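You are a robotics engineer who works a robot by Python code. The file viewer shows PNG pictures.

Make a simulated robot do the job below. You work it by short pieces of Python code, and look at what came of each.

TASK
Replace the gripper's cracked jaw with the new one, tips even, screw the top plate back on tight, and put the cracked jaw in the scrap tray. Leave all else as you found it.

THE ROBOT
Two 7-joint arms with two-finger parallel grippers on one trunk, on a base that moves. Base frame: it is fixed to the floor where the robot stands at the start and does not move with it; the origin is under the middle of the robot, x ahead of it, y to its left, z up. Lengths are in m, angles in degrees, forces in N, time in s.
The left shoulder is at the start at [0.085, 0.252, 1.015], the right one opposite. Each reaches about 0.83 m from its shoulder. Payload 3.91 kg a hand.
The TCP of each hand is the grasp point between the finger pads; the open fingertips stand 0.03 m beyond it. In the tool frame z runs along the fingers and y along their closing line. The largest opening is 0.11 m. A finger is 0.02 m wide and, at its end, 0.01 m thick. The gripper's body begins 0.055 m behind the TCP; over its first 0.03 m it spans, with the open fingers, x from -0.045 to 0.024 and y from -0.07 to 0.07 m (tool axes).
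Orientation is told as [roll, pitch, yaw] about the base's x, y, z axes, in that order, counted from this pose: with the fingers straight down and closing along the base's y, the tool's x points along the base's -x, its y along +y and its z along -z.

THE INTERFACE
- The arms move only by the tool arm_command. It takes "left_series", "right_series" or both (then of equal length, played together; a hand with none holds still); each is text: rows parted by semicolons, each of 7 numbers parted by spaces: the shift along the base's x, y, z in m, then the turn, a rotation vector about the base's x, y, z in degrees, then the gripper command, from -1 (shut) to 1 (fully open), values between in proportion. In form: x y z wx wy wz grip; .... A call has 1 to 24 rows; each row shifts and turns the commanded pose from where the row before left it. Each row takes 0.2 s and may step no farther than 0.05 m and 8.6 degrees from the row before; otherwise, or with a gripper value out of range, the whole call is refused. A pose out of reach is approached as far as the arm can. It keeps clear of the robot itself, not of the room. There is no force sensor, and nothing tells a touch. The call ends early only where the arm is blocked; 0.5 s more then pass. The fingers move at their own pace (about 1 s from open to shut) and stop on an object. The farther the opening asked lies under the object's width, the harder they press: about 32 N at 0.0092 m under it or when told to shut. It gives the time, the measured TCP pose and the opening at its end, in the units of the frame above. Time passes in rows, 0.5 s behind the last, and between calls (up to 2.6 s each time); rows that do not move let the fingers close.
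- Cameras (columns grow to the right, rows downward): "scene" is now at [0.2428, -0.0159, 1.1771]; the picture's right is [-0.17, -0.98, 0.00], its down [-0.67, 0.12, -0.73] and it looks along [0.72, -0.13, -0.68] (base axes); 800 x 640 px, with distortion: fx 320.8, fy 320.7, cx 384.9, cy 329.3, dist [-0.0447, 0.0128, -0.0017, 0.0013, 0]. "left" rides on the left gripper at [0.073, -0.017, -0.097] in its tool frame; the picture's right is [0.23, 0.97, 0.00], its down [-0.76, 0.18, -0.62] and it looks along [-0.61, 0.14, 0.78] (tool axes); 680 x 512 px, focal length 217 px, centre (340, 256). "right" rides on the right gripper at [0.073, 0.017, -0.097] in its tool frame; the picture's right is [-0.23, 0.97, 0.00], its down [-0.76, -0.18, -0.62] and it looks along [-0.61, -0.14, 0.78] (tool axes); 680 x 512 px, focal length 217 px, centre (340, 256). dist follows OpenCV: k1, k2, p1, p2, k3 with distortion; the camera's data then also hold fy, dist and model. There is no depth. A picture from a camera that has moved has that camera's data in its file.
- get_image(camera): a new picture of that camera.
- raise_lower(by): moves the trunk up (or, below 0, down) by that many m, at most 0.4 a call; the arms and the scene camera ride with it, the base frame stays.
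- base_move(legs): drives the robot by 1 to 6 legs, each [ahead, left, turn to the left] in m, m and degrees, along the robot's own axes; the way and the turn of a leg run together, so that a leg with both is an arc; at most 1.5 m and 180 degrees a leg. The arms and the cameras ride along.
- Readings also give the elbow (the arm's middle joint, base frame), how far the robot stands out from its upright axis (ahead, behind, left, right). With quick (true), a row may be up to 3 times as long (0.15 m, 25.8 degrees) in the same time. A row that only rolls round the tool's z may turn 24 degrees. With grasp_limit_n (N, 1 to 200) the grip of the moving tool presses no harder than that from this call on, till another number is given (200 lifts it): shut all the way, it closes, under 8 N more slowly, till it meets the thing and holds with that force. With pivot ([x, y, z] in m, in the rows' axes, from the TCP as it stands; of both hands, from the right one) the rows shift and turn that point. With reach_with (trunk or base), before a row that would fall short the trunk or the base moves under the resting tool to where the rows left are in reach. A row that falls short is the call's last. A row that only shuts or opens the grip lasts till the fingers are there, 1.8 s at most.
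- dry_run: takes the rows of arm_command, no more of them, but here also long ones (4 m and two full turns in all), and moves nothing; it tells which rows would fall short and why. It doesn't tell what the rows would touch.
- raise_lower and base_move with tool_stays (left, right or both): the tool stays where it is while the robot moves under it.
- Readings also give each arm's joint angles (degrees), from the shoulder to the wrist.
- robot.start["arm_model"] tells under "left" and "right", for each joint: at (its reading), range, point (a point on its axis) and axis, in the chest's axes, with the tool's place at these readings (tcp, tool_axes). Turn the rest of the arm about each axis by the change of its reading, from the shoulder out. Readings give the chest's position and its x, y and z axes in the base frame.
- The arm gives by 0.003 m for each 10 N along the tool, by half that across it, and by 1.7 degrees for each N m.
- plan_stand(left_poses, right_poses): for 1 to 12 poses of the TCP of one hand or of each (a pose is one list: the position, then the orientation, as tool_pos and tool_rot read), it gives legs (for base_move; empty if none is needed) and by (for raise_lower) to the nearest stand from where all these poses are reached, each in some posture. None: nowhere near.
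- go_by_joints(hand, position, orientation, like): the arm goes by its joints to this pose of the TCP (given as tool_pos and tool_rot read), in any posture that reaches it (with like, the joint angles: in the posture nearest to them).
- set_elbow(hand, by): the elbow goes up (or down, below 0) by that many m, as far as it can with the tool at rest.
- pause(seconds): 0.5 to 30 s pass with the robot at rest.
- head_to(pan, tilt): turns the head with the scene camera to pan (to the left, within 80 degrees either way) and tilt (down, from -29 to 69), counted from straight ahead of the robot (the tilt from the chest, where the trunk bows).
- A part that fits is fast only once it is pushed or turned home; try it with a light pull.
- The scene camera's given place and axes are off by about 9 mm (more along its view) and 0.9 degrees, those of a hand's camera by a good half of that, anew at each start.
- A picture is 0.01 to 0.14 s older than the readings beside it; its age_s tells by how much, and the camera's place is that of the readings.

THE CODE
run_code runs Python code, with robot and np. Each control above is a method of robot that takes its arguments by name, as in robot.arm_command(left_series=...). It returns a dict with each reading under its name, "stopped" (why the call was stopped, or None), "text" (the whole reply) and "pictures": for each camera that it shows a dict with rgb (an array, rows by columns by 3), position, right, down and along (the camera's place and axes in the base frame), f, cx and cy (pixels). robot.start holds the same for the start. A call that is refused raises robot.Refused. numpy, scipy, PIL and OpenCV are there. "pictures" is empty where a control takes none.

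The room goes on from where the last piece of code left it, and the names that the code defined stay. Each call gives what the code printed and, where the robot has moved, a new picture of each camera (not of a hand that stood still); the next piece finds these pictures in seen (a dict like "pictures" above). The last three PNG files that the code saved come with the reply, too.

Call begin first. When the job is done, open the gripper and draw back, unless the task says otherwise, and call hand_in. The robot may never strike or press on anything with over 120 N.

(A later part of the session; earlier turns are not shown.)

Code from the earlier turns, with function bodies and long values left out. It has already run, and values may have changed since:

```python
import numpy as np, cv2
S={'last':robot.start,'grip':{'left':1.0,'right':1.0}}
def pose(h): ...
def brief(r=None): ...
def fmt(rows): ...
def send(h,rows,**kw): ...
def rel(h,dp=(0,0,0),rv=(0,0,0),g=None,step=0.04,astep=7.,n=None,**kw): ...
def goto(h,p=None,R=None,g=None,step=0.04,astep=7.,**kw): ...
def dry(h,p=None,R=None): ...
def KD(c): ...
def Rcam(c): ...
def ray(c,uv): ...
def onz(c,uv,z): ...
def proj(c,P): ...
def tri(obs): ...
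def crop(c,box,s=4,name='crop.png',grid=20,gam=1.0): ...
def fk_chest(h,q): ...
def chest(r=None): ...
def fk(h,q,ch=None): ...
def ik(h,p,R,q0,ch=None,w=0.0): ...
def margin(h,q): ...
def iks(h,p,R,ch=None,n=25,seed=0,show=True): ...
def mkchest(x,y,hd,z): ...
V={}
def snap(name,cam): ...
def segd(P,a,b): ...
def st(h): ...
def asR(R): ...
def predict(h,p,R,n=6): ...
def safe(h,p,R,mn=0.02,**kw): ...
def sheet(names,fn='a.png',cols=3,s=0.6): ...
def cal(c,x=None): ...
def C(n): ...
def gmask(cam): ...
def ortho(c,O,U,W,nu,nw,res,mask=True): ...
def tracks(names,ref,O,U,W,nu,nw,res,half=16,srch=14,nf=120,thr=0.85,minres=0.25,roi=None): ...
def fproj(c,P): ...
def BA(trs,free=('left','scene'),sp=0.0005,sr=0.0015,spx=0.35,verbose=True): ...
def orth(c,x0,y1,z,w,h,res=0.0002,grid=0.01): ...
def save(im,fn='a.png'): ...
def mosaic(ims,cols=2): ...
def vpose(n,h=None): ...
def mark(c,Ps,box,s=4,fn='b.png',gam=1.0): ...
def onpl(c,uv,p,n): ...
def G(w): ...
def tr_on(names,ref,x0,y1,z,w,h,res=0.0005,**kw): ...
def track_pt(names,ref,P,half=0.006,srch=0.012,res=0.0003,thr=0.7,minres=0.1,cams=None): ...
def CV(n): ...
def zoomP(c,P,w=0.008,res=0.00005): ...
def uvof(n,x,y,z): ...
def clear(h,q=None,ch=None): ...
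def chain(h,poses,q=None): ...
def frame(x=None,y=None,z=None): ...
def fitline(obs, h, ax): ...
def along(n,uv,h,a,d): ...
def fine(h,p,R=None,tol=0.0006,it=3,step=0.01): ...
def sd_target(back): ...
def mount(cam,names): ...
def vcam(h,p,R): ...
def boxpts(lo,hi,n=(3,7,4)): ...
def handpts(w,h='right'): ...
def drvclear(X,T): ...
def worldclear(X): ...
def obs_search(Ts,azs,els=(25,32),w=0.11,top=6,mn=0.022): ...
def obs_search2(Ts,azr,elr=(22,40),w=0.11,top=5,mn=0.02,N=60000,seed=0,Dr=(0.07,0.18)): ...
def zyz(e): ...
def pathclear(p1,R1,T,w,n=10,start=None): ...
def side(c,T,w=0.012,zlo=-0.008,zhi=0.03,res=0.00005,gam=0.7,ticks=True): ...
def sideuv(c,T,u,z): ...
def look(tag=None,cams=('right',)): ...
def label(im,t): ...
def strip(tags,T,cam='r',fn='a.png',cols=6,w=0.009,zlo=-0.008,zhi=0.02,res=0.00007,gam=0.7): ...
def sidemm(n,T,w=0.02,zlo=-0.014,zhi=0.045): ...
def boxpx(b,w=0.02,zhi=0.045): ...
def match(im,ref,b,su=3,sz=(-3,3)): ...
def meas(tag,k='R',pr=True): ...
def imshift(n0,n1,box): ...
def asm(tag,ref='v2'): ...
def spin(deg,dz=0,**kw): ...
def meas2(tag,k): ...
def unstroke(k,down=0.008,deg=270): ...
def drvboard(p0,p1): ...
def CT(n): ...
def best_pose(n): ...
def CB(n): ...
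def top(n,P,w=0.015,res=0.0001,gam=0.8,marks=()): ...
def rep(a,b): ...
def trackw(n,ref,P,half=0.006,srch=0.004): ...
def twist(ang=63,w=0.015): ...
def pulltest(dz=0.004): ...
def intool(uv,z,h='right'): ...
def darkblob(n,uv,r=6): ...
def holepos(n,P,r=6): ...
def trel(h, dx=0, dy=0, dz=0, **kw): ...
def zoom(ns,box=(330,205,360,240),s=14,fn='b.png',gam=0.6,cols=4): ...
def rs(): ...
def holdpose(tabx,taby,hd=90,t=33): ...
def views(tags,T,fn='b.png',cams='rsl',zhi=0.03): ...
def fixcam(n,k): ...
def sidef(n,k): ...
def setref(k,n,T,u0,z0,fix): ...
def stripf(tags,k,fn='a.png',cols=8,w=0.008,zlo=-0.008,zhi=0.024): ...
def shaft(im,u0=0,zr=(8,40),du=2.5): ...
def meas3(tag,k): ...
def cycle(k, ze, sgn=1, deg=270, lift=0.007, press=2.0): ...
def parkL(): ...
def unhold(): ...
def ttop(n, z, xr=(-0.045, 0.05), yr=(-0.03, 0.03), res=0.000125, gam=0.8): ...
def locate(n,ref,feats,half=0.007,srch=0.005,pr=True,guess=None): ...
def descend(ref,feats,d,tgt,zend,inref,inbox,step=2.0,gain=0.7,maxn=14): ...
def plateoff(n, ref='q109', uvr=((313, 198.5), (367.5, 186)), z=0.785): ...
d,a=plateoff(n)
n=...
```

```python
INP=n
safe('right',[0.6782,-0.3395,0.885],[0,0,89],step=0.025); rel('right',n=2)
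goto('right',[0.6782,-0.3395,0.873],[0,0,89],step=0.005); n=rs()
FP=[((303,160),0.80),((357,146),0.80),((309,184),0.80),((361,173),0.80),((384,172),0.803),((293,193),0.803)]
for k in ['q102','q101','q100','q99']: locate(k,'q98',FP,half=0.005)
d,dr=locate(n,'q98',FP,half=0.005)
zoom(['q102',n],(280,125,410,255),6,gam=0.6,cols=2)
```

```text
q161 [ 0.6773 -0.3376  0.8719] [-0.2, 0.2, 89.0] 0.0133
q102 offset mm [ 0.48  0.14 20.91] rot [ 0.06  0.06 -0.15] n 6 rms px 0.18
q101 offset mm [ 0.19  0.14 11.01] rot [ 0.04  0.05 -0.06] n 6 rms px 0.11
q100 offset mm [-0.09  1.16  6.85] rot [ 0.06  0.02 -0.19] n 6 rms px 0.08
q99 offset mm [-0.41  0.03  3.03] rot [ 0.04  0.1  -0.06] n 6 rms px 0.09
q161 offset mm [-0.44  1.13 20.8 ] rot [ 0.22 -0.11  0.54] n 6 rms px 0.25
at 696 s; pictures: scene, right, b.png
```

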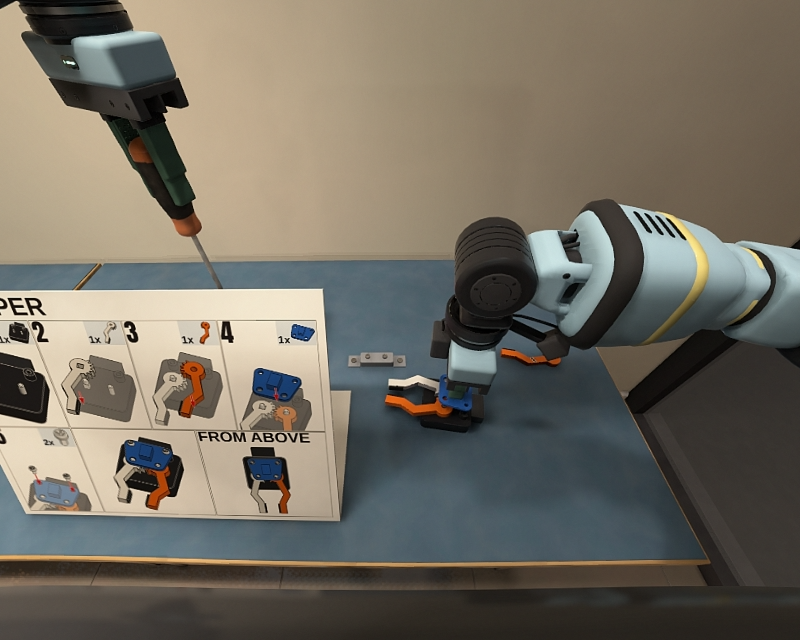

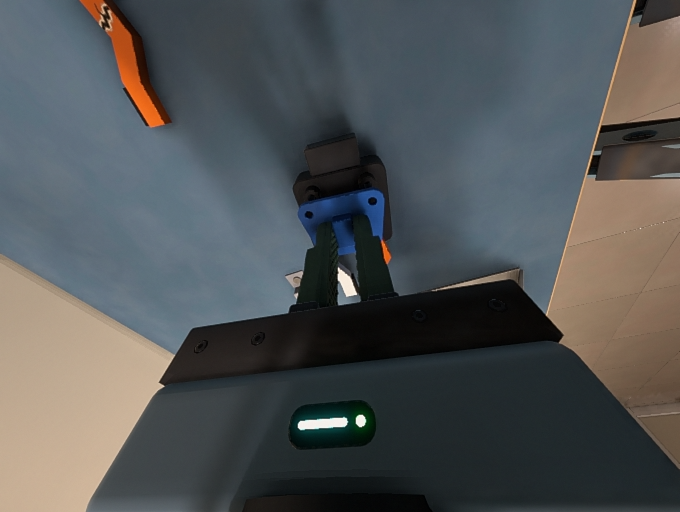

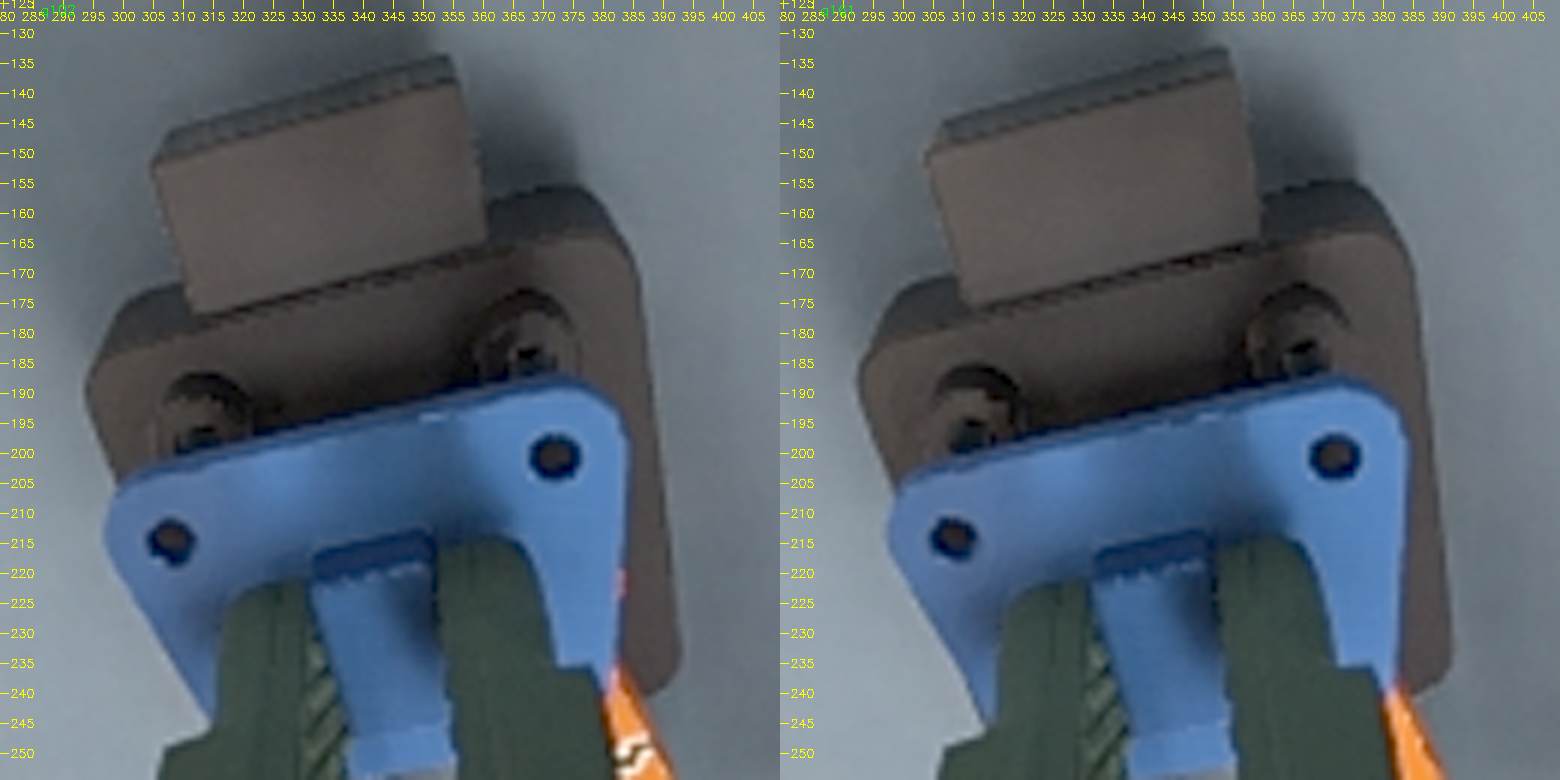

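```python
INP=n
print('inhand vs q98',imshift('q98',n,(364,193,380,208)),imshift('q98',n,(301,207,315,221)))
rel('right',[0.0004,-0.001,-0.009],[0,0,-0.5],step=0.004); n=rs(); d,dr=locate(n,'q98',FP,half=0.005)
for i in range(3):
    rel('right',[-d[0]*0.0007,-d[1]*0.0007,-min(2.0,max(0,d[2]-7))/1000],[0,0,-dr[2]*0.5]); n=rs(); d,dr=locate(n,'q98',FP,half=0.005)
print('inhand vs q98',imshift('q98',n,(364,193,380,208)),imshift('q98',n,(301,207,315,221)))
snap('s4','scene'); zoom(['q100',n],(280,125,410,255),6,gam=0.6,cols=2)
```

```text
inhand vs q98 [-0.05 -0.02] [ 0.39 -0.43]
q162 [ 0.6766 -0.3385  0.8626] [-0.2, 0.0, 88.7] 0.0133
q162 offset mm [-0.65  0.51 10.98] rot [ 0.33 -0.06 -0.22] n 6 rms px 0.11
q163 [ 0.676  -0.3381  0.8606] [-0.2, -0.1, 88.7] 0.0133
q163 offset mm [-0.64  0.56  9.56] rot [ 0.36 -0.1  -0.18] n 6 rms px 0.15
q164 [ 0.6777 -0.3393  0.8592] [-0.2, -0.1, 88.7] 0.0133
q164 offset mm [ 0.05 -0.15  6.91] rot [ 0.34 -0.14  0.02] n 6 rms px 0.13
q165 [ 0.6776 -0.3393  0.8592] [-0.2, 0.0, 88.7] 0.0133
q165 offset mm [-0.   -0.17  7.19] rot [ 0.28 -0.13 -0.1 ] n 6 rms px 0.12
inhand vs q98 [-0.03 -0.1 ] [ 0.44 -0.38]
at 698 s; pictures: scene, right, b.png
```

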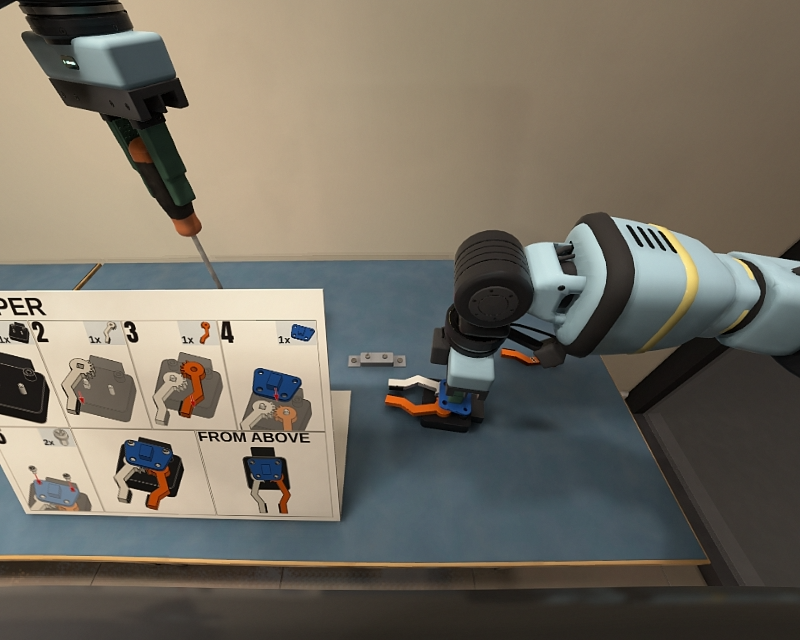

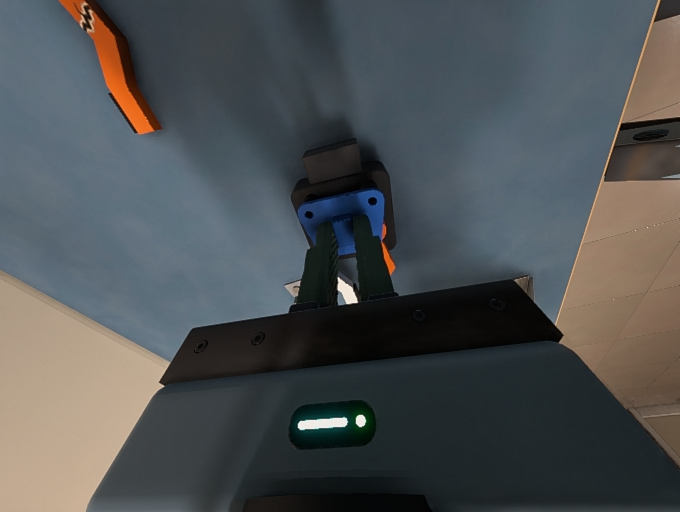

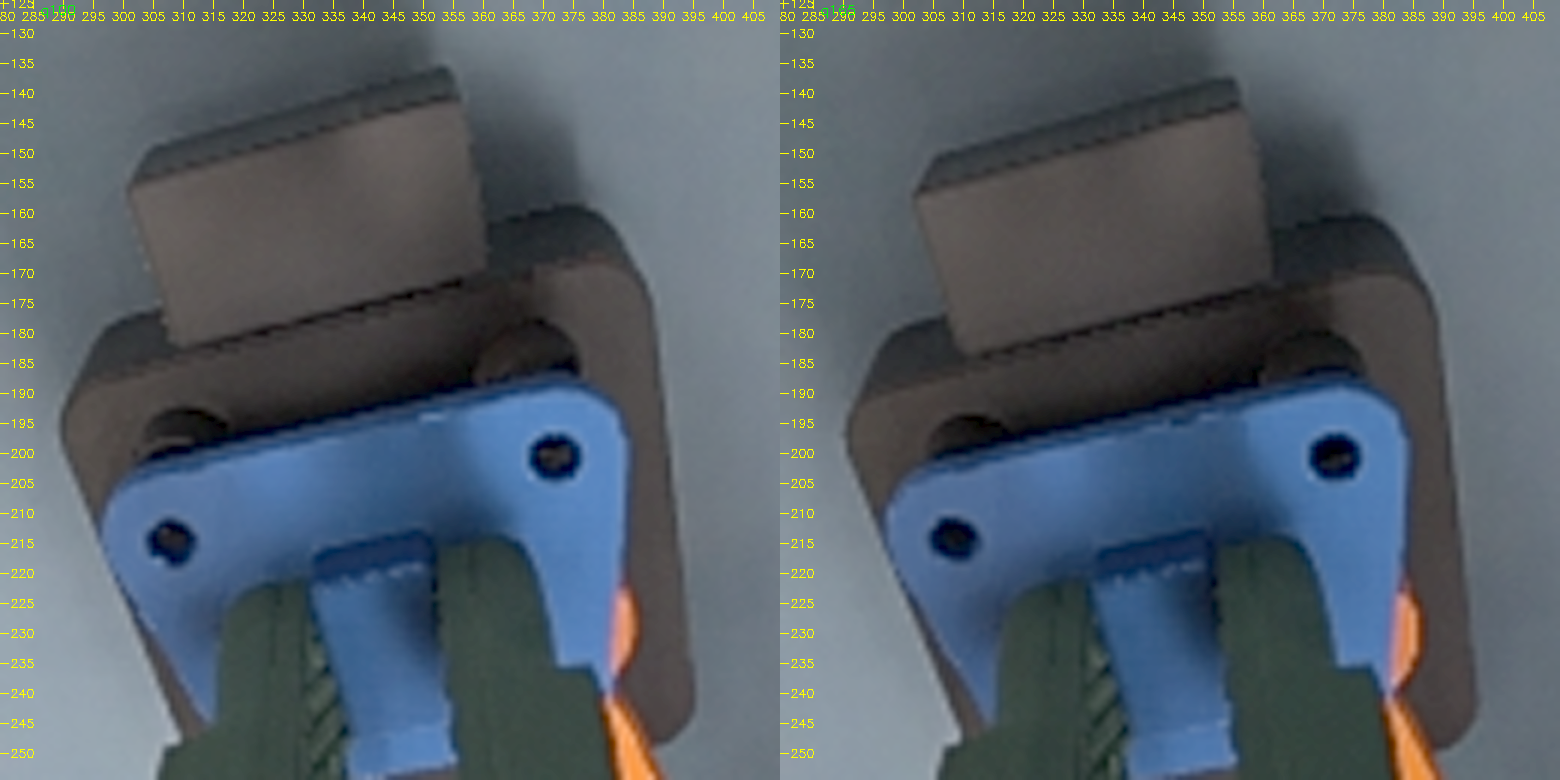

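```python
INP=n; stall=0
for i in range(8):
    dz=min(1.5,d[2]+0.5); g=0.6 if d[2]>4.5 else 0
    rel('right',[-d[0]*0.001*g,-d[1]*0.001*g,-dz/1000]); n=rs(); d2,dr=locate(n,'q98',FP,half=0.005)
    sh=imshift(INP,n,(333,212,353,250)); print('    in hand',sh)
    stall=stall+1 if d[2]-d2[2]<0.3*dz else 0; d=d2
    if sh is None or np.abs(sh).max()>0.7 or stall>=2 or d[2]<0.25: break
zoom(['q98',n],(280,125,410,255),6,gam=0.6,cols=2)
```

```text
q166 [ 0.6777 -0.3398  0.8574] [-0.2, 0.0, 88.7] 0.0133
q166 offset mm [0.3  0.41 5.29] rot [ 0.29 -0.11  0.01] n 6 rms px 0.11
    in hand [0.04 0.06]
q167 [ 0.6775 -0.3394  0.8568] [-0.2, 0.0, 88.7] 0.0133
q167 offset mm [0.22 0.38 4.64] rot [ 0.33 -0.08 -0.05] n 6 rms px 0.07
    in hand [0.   0.03]
q168 [ 0.6775 -0.3395  0.8567] [-0.2, -0.1, 88.7] 0.0133
q168 offset mm [0.22 0.09 4.64] rot [ 0.39 -0.08 -0.13] n 6 rms px 0.11
    in hand [0.03 0.02]
q169 [ 0.6768 -0.3398  0.8529] [-0.2, 0.0, 88.7] 0.0133
q169 offset mm [ 0.07 -0.42  1.63] rot [ 0.33 -0.1   0.21] n 6 rms px 0.15
    in hand [0.03 0.05]
q170 [ 0.6761 -0.34    0.8519] [-0.3, 0.1, 88.6] 0.0133
q170 offset mm [-0.58 -0.27  0.55] rot [ 0.27 -0.19  0.23] n 6 rms px 0.07
    in hand [ 0.1  -0.01]
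q171 [ 0.676  -0.34    0.8517] [-0.3, 0.1, 88.6] 0.0133
q171 offset mm [-0.57 -0.23  0.4 ] rot [ 0.24 -0.22  0.14] n 6 rms px 0.07
    in hand [0.07 0.03]
q172 [ 0.6759 -0.34    0.8516] [-0.3, 0.2, 88.6] 0.0133
q172 offset mm [-0.58 -0.22  0.39] rot [ 0.17 -0.23  0.15] n 6 rms px 0.1
    in hand [0.1  0.03]
at 701 s; pictures: scene, right, b.png
```

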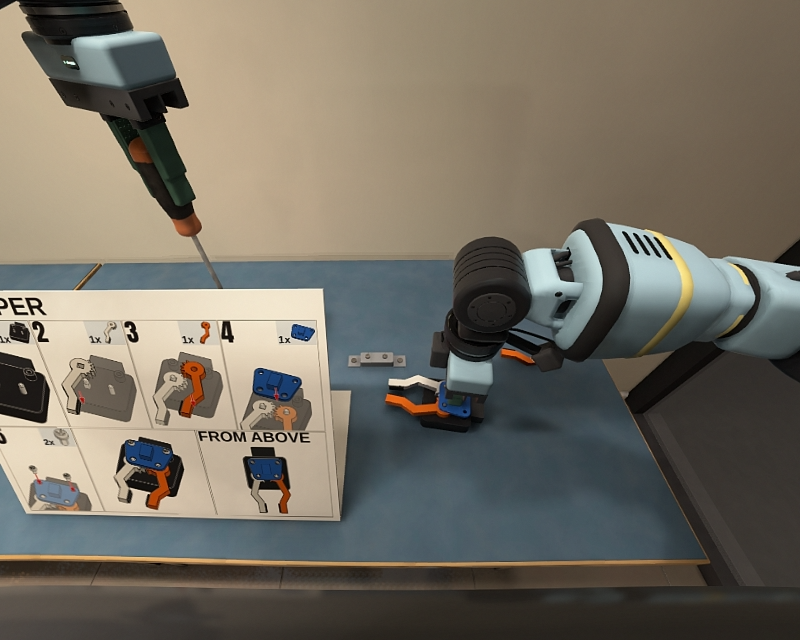

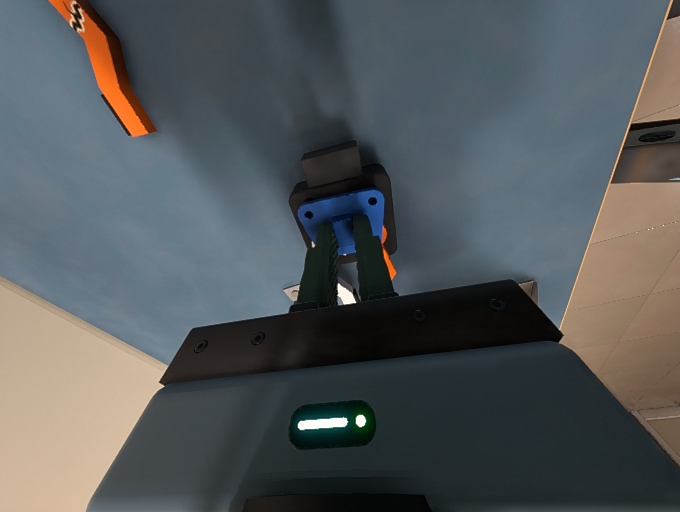

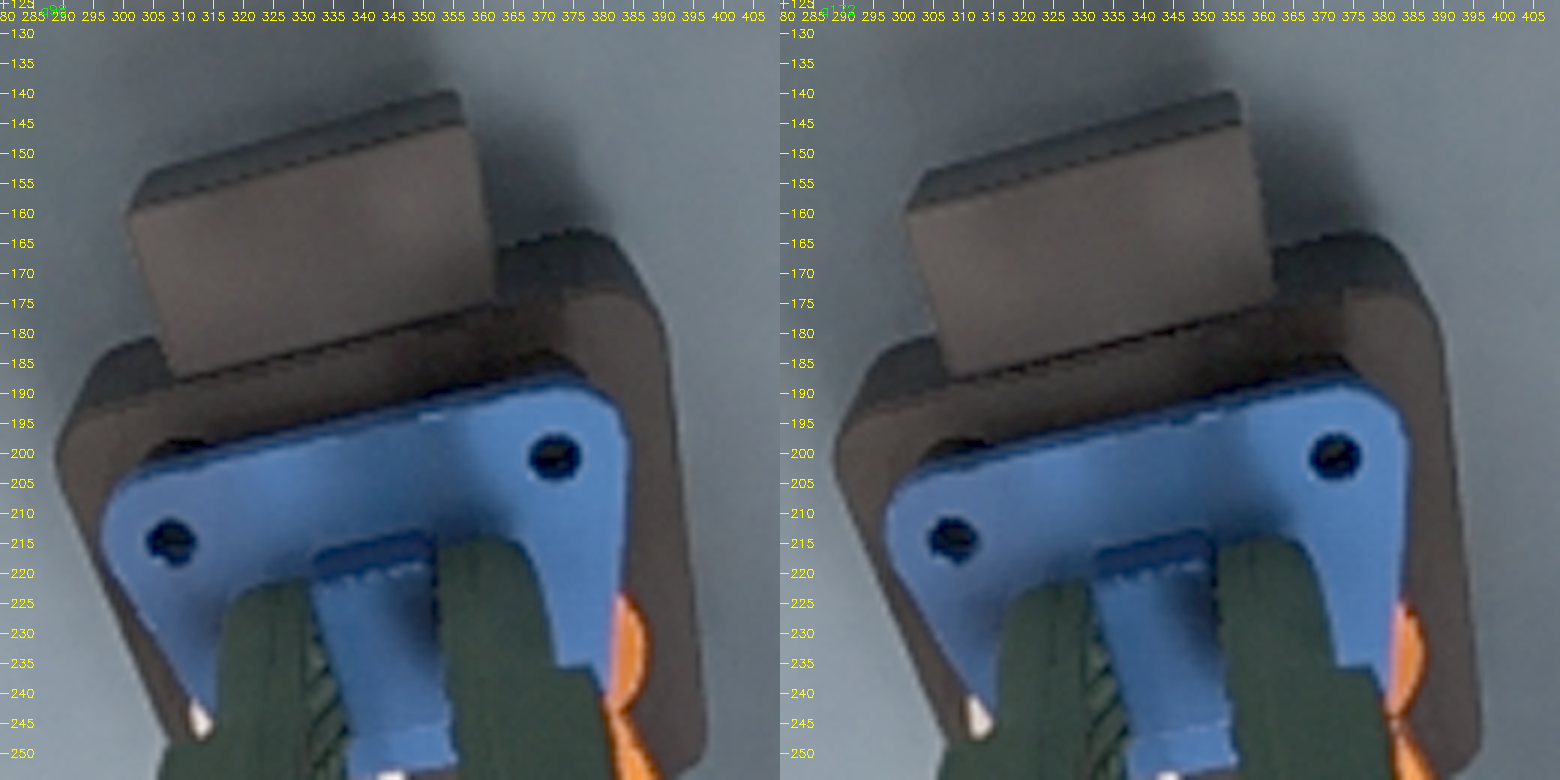

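```python
rel('right',[0,0,0.0016]); n=rs(); d,dr=locate(n,'q98',FP,half=0.005)
for i in range(4):
    if abs(d[0]+0.1)<0.18 and abs(d[1])<0.22: break
    rel('right',[-(d[0]+0.1)*0.0008,-d[1]*0.0008,0]); n=rs(); d,dr=locate(n,'q98',FP,half=0.005)
zoom(['q98',n],(280,125,410,255),6,gam=0.6,cols=2)
```

```text
q173 [ 0.6761 -0.34    0.8517] [-0.3, 0.2, 88.6] 0.0133
q173 offset mm [-0.48 -0.17  0.48] rot [ 0.17 -0.19  0.  ] n 6 rms px 0.13
q174 [ 0.6772 -0.3403  0.8517] [-0.2, 0.3, 88.6] 0.0133
q174 offset mm [ 0.09 -0.19  0.39] rot [ 0.13 -0.05  0.26] n 6 rms px 0.15
q175 [ 0.6772 -0.3403  0.8517] [-0.2, 0.3, 88.6] 0.0133
q175 offset mm [ 0.14 -0.18  0.54] rot [ 0.13 -0.06  0.11] n 6 rms px 0.11
q176 [ 0.6771 -0.3401  0.8517] [-0.2, 0.3, 88.6] 0.0133
q176 offset mm [ 0.04 -0.21  0.81] rot [ 0.1  -0.07  0.27] n 6 rms px 0.13
at 703 s; pictures: scene, b.png
```

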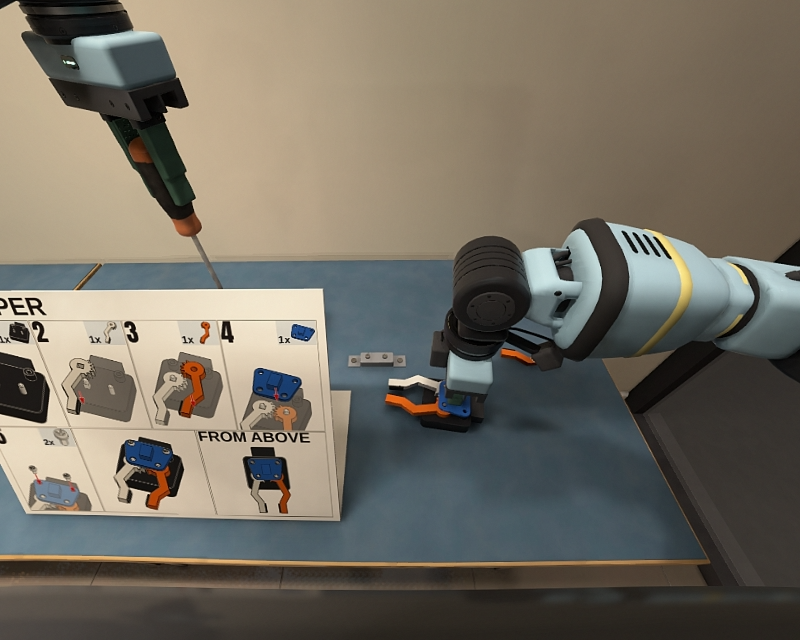

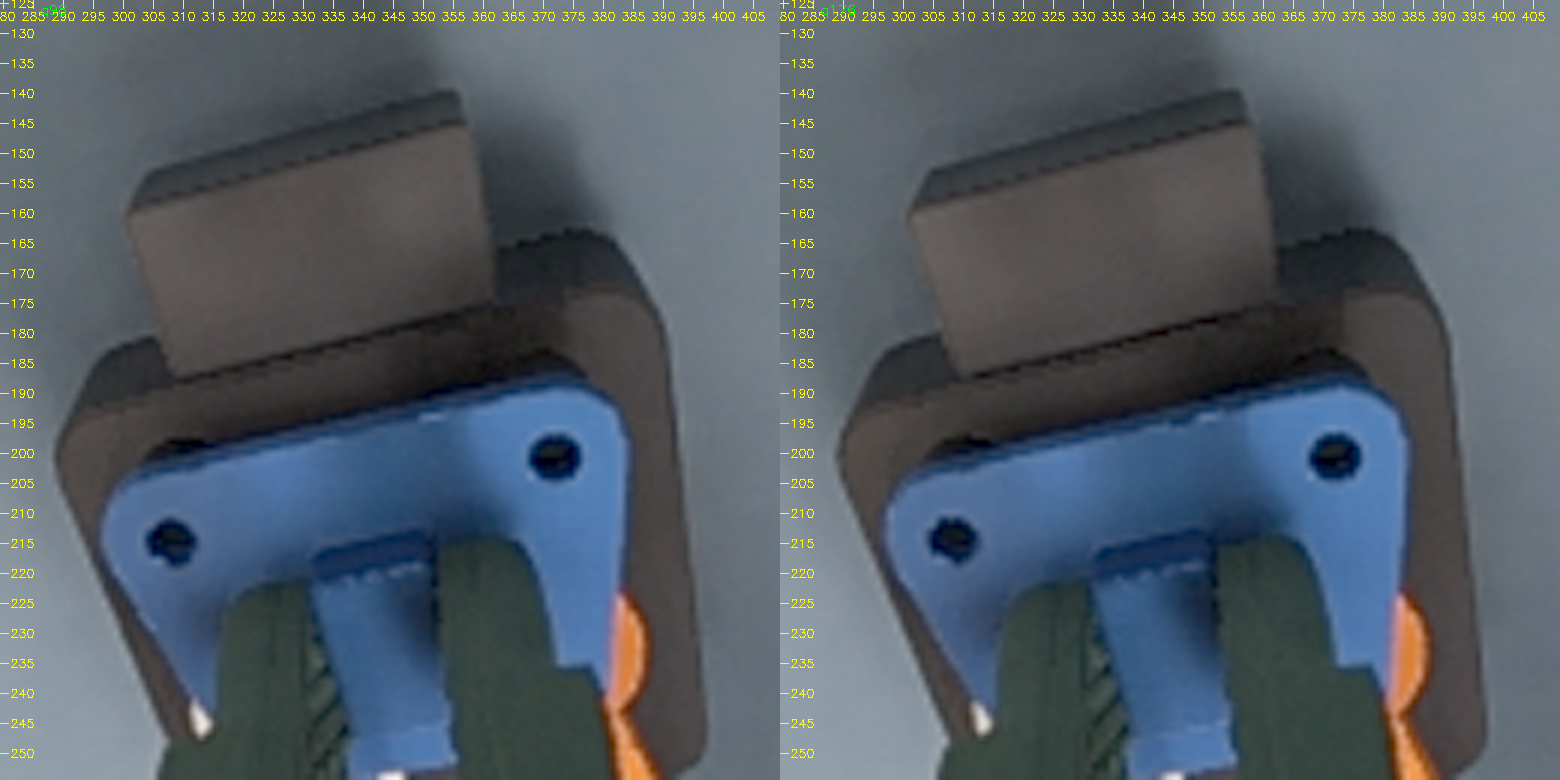

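```python
rel('right',g=G(0.026),n=8); n=rs(); print(imshift('q97',n,(364,193,380,208)),imshift('q97',n,(301,207,315,221)),imshift('q97',n,(296,140,366,186)))
rel('right',[0,0,0.02],step=0.005); n=rs()
for k in [k for k in V if k[0]=='q' and k[1:].isdigit() and int(k[1:])<97]+[k for k in V if k[0]=='r' and k[1:].isdigit()]:
    print(k,best_pose(k)[0].round(4),V[k]['rd']['right_tool_rot'],V[k]['rd']['right_opening'])
save(mosaic([top(k,[0.677,-0.34,0.8187],w=0.04,res=0.00012) for k in ['q96',n]],2),'a.png')
```

```text
q177 [ 0.6773 -0.3377  0.851 ] [-0.2, 0.3, 88.6] 0.0261
[-1.09 -0.28] [-1.22  0.06] [-0.38 -1.14]
q178 [ 0.677  -0.3385  0.8705] [-0.2, 0.3, 88.6] 0.0261
q47 [ 0.7547 -0.2232  0.8324] [0.1, 0.1, 98.7] 0.0075
q48 [ 0.7537 -0.2221  0.8301] [0.0, 0.2, 98.8] 0.0075
q49 [ 0.7546 -0.2222  0.8282] [0.0, 0.2, 98.8] 0.0075
q50 [ 0.7539 -0.222   0.8265] [-0.1, 0.2, 98.8] 0.0075
q51 [ 0.754  -0.2226  0.8255] [-0.1, 0.2, 98.8] 0.0075
q52 [ 0.7544 -0.2212  0.8245] [-0.1, 0.2, 98.8] 0.0186
q53 [ 0.7531 -0.2209  0.8487] [-0.1, 0.2, 98.8] 0.0186
q79 [ 0.7028 -0.3556  0.8606] [0.0, 0.1, 7.9] 0.0146
q80 [ 0.7006 -0.3573  0.8541] [0.0, 0.0, 7.9] 0.0146
q81 [ 0.7005 -0.3569  0.8539] [0.0, -0.2, 8.3] 0.0082
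q82 [ 0.6992 -0.3571  0.8652] [-0.1, -0.1, 8.1] 0.0082
q83 [ 0.7002 -0.3576  0.8838] [-0.1, -0.1, 8.0] 0.0082
q84 [ 0.7481 -0.1886  0.8776] [0.3, 0.0, 99.5] 0.0082
q85 [ 0.749  -0.1896  0.8547] [0.2, 0.0, 99.4] 0.0082
q86 [ 0.7493 -0.1893  0.8423] [0.2, 0.0, 99.4] 0.0082
q87 [ 0.7488 -0.1899  0.8377] [0.2, 0.0, 99.4] 0.0082
q88 [ 0.7477 -0.1891  0.8344] [0.1, -0.1, 99.3] 0.0082
q89 [ 0.7497 -0.1915  0.8316] [0.2, -0.1, 99.3] 0.0082
q90 [ 0.7501 -0.1912  0.8309] [0.2, 0.0, 99.3] 0.0082
q91 [ 0.7507 -0.191   0.8296] [0.2, 0.1, 99.4] 0.0082
q92 [ 0.7503 -0.1914  0.8269] [0.2, 0.0, 99.4] 0.0082
q93 [ 0.7493 -0.1912  0.826 ] [0.2, 0.0, 99.4] 0.0082
q94 [ 0.7501 -0.1914  0.8242] [0.2, 0.0, 99.4] 0.0181
q95 [ 0.75   -0.1922  0.8497] [0.2, 0.0, 99.4] 0.0181
q96 [ 0.6789 -0.338   0.8627] [-0.1, 0.3, 89.0] 0.026
r0 [ 0.6197 -0.4501  1.2   ] [0.1, 0.1, 7.9] 0.1102
r1 [ 0.7201 -0.1002  1.1311] [0.0, -10.0, 24.9] 0.1102
r2 [ 0.6994 -0.3638  1.1296] [-0.2, -0.3, 8.3] 0.1102
r3 [ 0.6109 -0.652   1.0509] [0.1, 0.2, 8.2] 0.1102
r4 [ 0.581  -0.376   0.9904] [-0.1, 0.3, 8.1] 0.1102
r5 [ 0.5294 -0.2506  0.9984] [9.9, -5.3, 44.7] 0.1102
r6 [ 0.5627 -0.3312  0.9411] [20.2, -0.2, -19.7] 0.1102
r7 [ 0.6196 -0.3299  0.8965] [-0.1, 0.2, 27.9] 0.1102
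r8 [ 0.6606 -0.3111  0.8936] [-0.1, 0.3, 27.8] 0.1102
r9 [ 0.6391 -0.3086  0.8966] [0.3, -0.4, 80.2] 0.1102
r10 [ 0.6616 -0.3204  0.9107] [0.0, -0.1, 119.8] 0.1102
r11 [ 0.6304 -0.3095  0.8987] [0.2, -25.0, 59.8] 0.1102
r12 [ 0.7585 -0.2996  0.9211] [-0.1, 0.4, 40.0] 0.1102
r13 [ 0.8008 -0.2811  0.8794] [0.1, -0.2, 98.0] 0.1102
r14 [ 0.8024 -0.2596  0.9001] [-0.1, -0.3, 9.9] 0.0437
r15 [ 0.8036 -0.2556  0.8641] [-0.1, -2.9, -81.9] 0.0437
r16 [ 0.8061 -0.2568  0.815 ] [-0.1, -3.0, -81.9] 0.0437
r17 [ 0.8062 -0.2572  0.815 ] [-0.3, -2.9, -81.8] 0.0264
r18 [ 0.8053 -0.256   0.8644] [-0.2, -2.9, -81.7] 0.0264
r19 [ 0.6505 -0.3806  1.0012] [-12.2, -89.9, 82.3] 0.0261
r20 [ 0.6491 -0.3798  0.9726] [-8.6, -89.8, 78.8] 0.0261
r21 [ 0.6495 -0.3795  0.9725] [-7.7, -89.6, 77.9] 0.0602
r22 [ 0.6332 -0.4278  0.9712] [-3.5, -89.8, 73.6] 0.0602
r23 [ 0.633  -0.4279  0.9712] [-8.0, -89.7, 78.1] 0.0023
r24 [ 0.7456 -0.3961  0.9381] [86.3, -31.9, 17.8] 0.0023
r25 [ 0.734  -0.2851  0.9174] [86.8, -32.0, 17.8] 0.0023
r30 [ 0.7126 -0.2913  0.8978] [0.4, 0.0, 55.0] 0.0948
r31 [ 0.7071 -0.2924  0.8663] [-0.4, 0.1, 52.3] 0.0948
r32 [ 0.7046 -0.2895  0.8159] [-0.3, 0.2, 52.3] 0.0948
r33 [ 0.7049 -0.29    0.8161] [-0.4, 0.1, 52.4] 0.0754
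r34 [ 0.7055 -0.2903  0.8204] [-0.4, 0.1, 52.4] 0.0754
r35 [ 0.6798 -0.3373  0.8205] [-0.2, 0.0, 89.9] 0.0754
r36 [ 0.6796 -0.3368  0.8165] [-0.4, 0.0, 89.7] 0.0754
r37 [ 0.6794 -0.3366  0.8769] [-0.4, 0.0, 89.6] 0.0957
r38 [ 0.6559 -0.3599  0.879 ] [0.0, 0.1, 0.1] 0.0225
r39 [ 0.6569 -0.3609  0.859 ] [0.0, 0.0, 0.3] 0.0225
r40 [ 0.6577 -0.3604  0.8528] [0.0, 0.0, 0.3] 0.0225
r41 [ 0.6569 -0.3603  0.8531] [0.0, 0.0, 0.3] 0.008
r42 [ 0.6575 -0.3606  0.8554] [0.0, 0.0, 0.3] 0.008
r43 [ 0.6577 -0.3599  0.8589] [0.0, 0.0, 0.3] 0.008
r44 [ 0.6564 -0.3603  0.8531] [0.0, 0.0, 0.3] 0.0079
r45 [ 0.6571 -0.3599  0.853 ] [0.0, 0.0, 20.3] 0.0083
r46 [ 0.6569 -0.3601  0.8536] [0.3, 0.1, -14.7] 0.0082
r47 [ 0.6569 -0.36    0.8537] [0.0, -0.1, -0.1] 0.0083
r48 [ 0.6575 -0.3602  0.8833] [0.0, -0.1, 0.0] 0.0223
r49 [ 0.656  -0.3606  0.862 ] [-0.1, 0.0, -7.9] 0.0155
r50 [ 0.657  -0.3579  0.8532] [-0.2, 0.0, -7.9] 0.0155
r51 [ 0.656  -0.358   0.8534] [0.2, 0.4, 55.1] 0.008
r52 [ 0.656  -0.3591  0.8569] [0.2, 0.4, 55.4] 0.008
r53 [ 0.6559 -0.3585  0.865 ] [0.1, 0.0, 55.5] 0.0075
r54 [ 0.6563 -0.3587  0.8861] [0.1, 0.0, 55.5] 0.0075
r55 [ 0.7518 -0.2211  0.8747] [0.2, 0.0, 98.9] 0.0075
r56 [ 0.7548 -0.2232  0.85  ] [0.0, 0.0, 98.7] 0.0075
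r57 [ 0.7536 -0.2229  0.84  ] [0.1, 0.1, 98.7] 0.0075
r58 [ 0.7546 -0.2226  0.8356] [0.1, 0.1, 98.7] 0.0075
r60 [ 0.6785 -0.3712  0.8832] [-0.1, -0.3, 90.0] 0.0597
r61 [ 0.6909 -0.3687  0.8848] [-0.1, 0.1, 169.9] 0.0597
r62 [ 0.6811 -0.3799  0.8852] [0.2, -0.2, 10.2] 0.0597
r63 [ 0.68   -0.446   0.8386] [0.5, 56.8, -89.6] 0.0621
r64 [ 0.6771 -0.4149  0.8164] [-0.2, 57.0, -90.2] 0.0586
r65 [ 0.6801 -0.4039  0.8104] [-0.3, 57.0, -90.1] 0.0586
r66 [ 0.6796 -0.404   0.8102] [-0.3, 57.0, -90.1] 0.0397
r70 [ 0.7002 -0.3596  0.8799] [0.1, -0.1, 0.0] 0.0228
r71 [ 0.6768 -0.344   0.878 ] [-0.1, -0.1, 91.3] 0.032
r72 [ 0.6748 -0.2732  0.873 ] [-0.2, 0.5, 89.4] 0.0895
r73 [ 0.6759 -0.3298  0.8711] [0.2, -0.5, 88.9] 0.0895
at 706 s; pictures: scene, right, a.png
```

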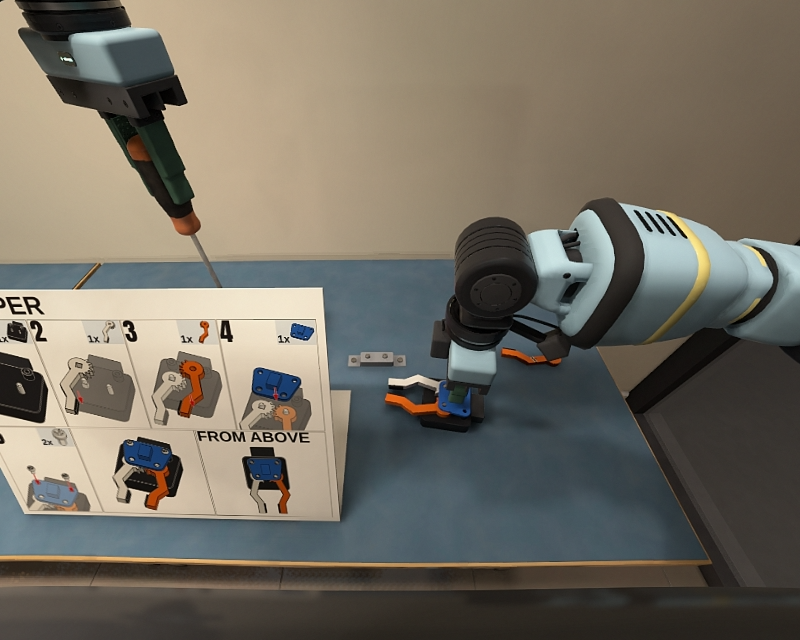

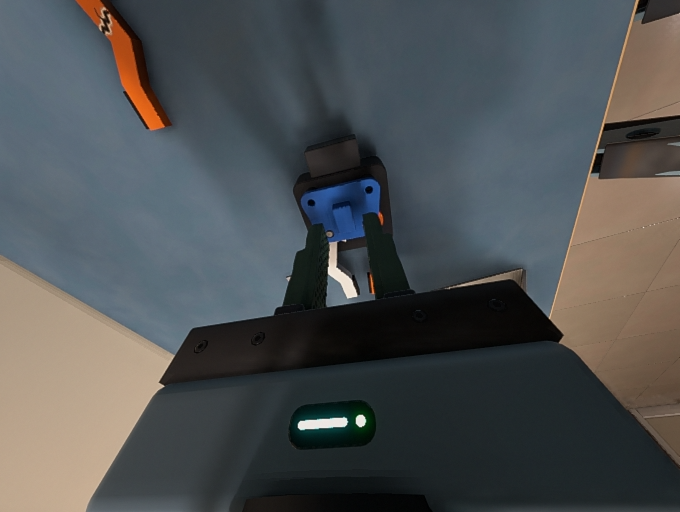

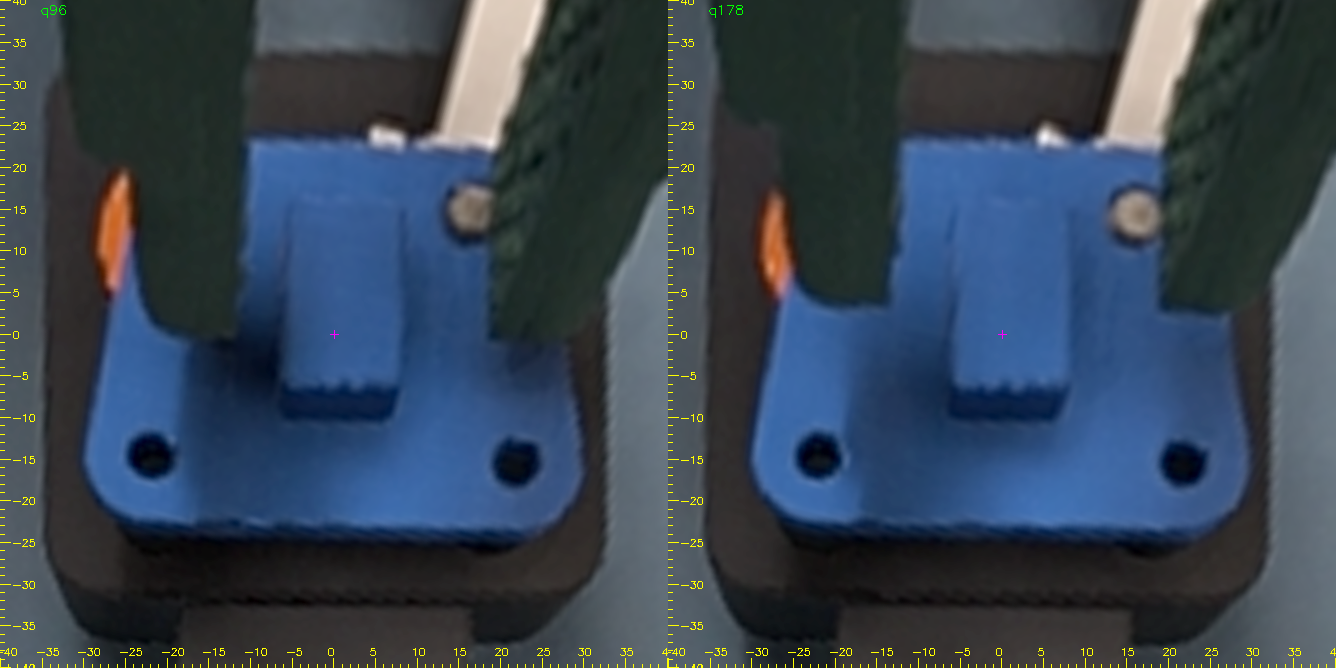

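```python
safe('right',[0.677,-0.285,0.866],[0,0,89],g=G(0.06),step=0.02); rel('right',n=3); n=rs(); TOPV=n
save(mosaic([top(n,[0.677,-0.34,0.8187],w=0.04,res=0.0001,gam=0.5)],1),'a.png')
save(mosaic([top(n,P,w=0.006,res=0.00002,gam=0.4) for P in ([0.655,-0.3545,0.8187],[0.699,-0.3555,0.8187])],2),'b.png')
```

```text
q179 [ 0.6761 -0.286   0.867 ] [-0.2, -0.1, 89.1] 0.0602
at 708 s; pictures: scene, right, a.png, b.png
```

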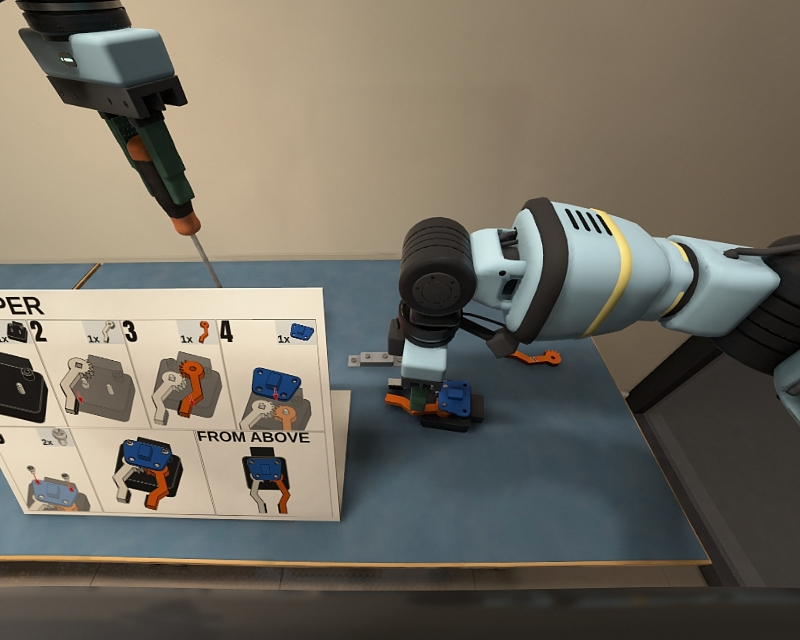

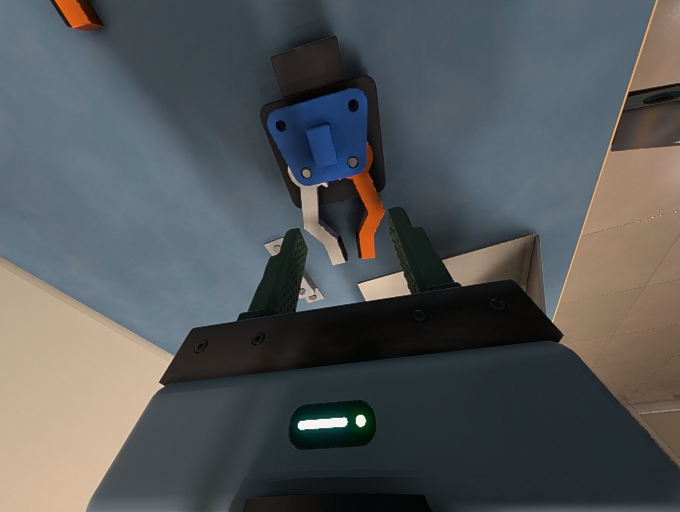

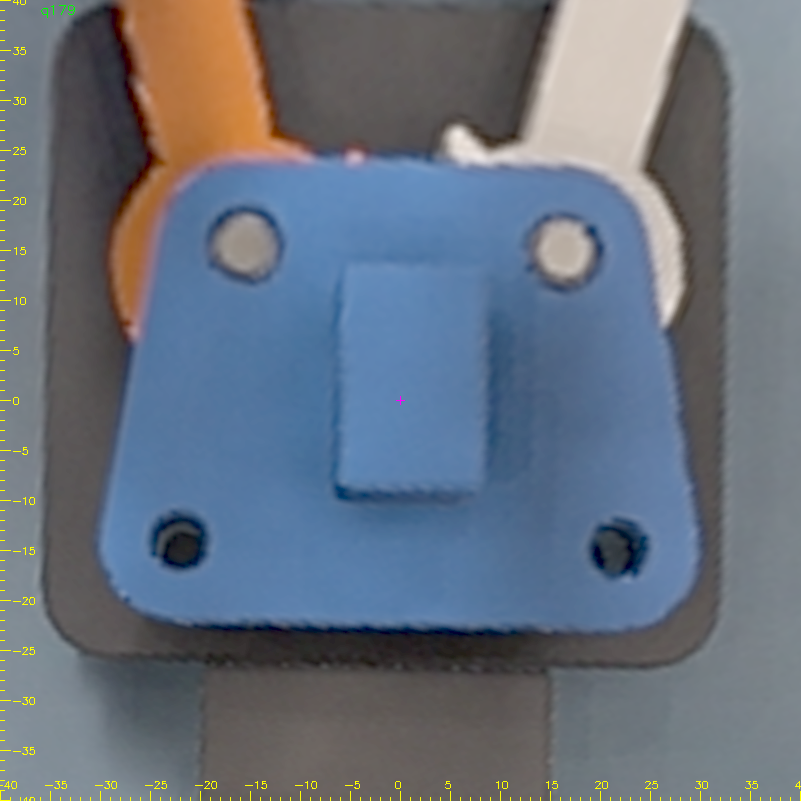

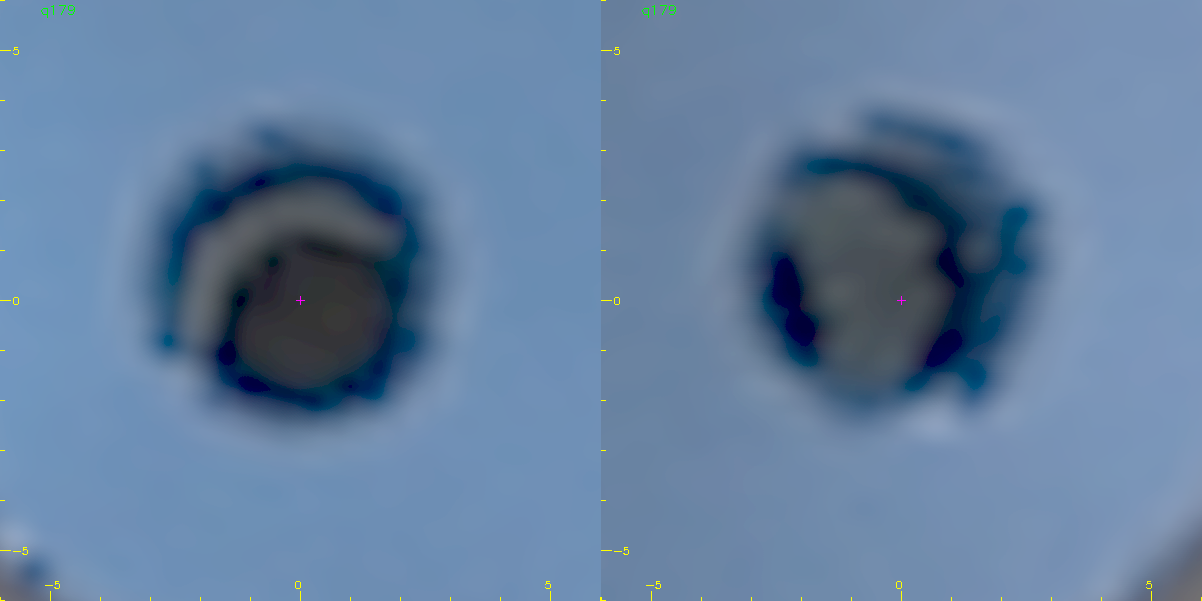

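```python
rel('right',[0,0,0.012],g=G(0.018))
safe('right',[0.754,-0.2226,0.875],[0,0,98.8],step=0.025); rel('right',n=3)
goto('right',[0.754,-0.2226,0.8487],[0,0,98.8],step=0.01); n=rs()
zoom(['q53',n,'q51','q52','q81','q82','q83','r53'],(320,190,370,250),9,gam=0.7,cols=4)
```

```text
q180 [ 0.7559 -0.2233  0.8465] [0.0, -0.2, 99.1] 0.0182
at 713 s; pictures: scene, right, b.png
```

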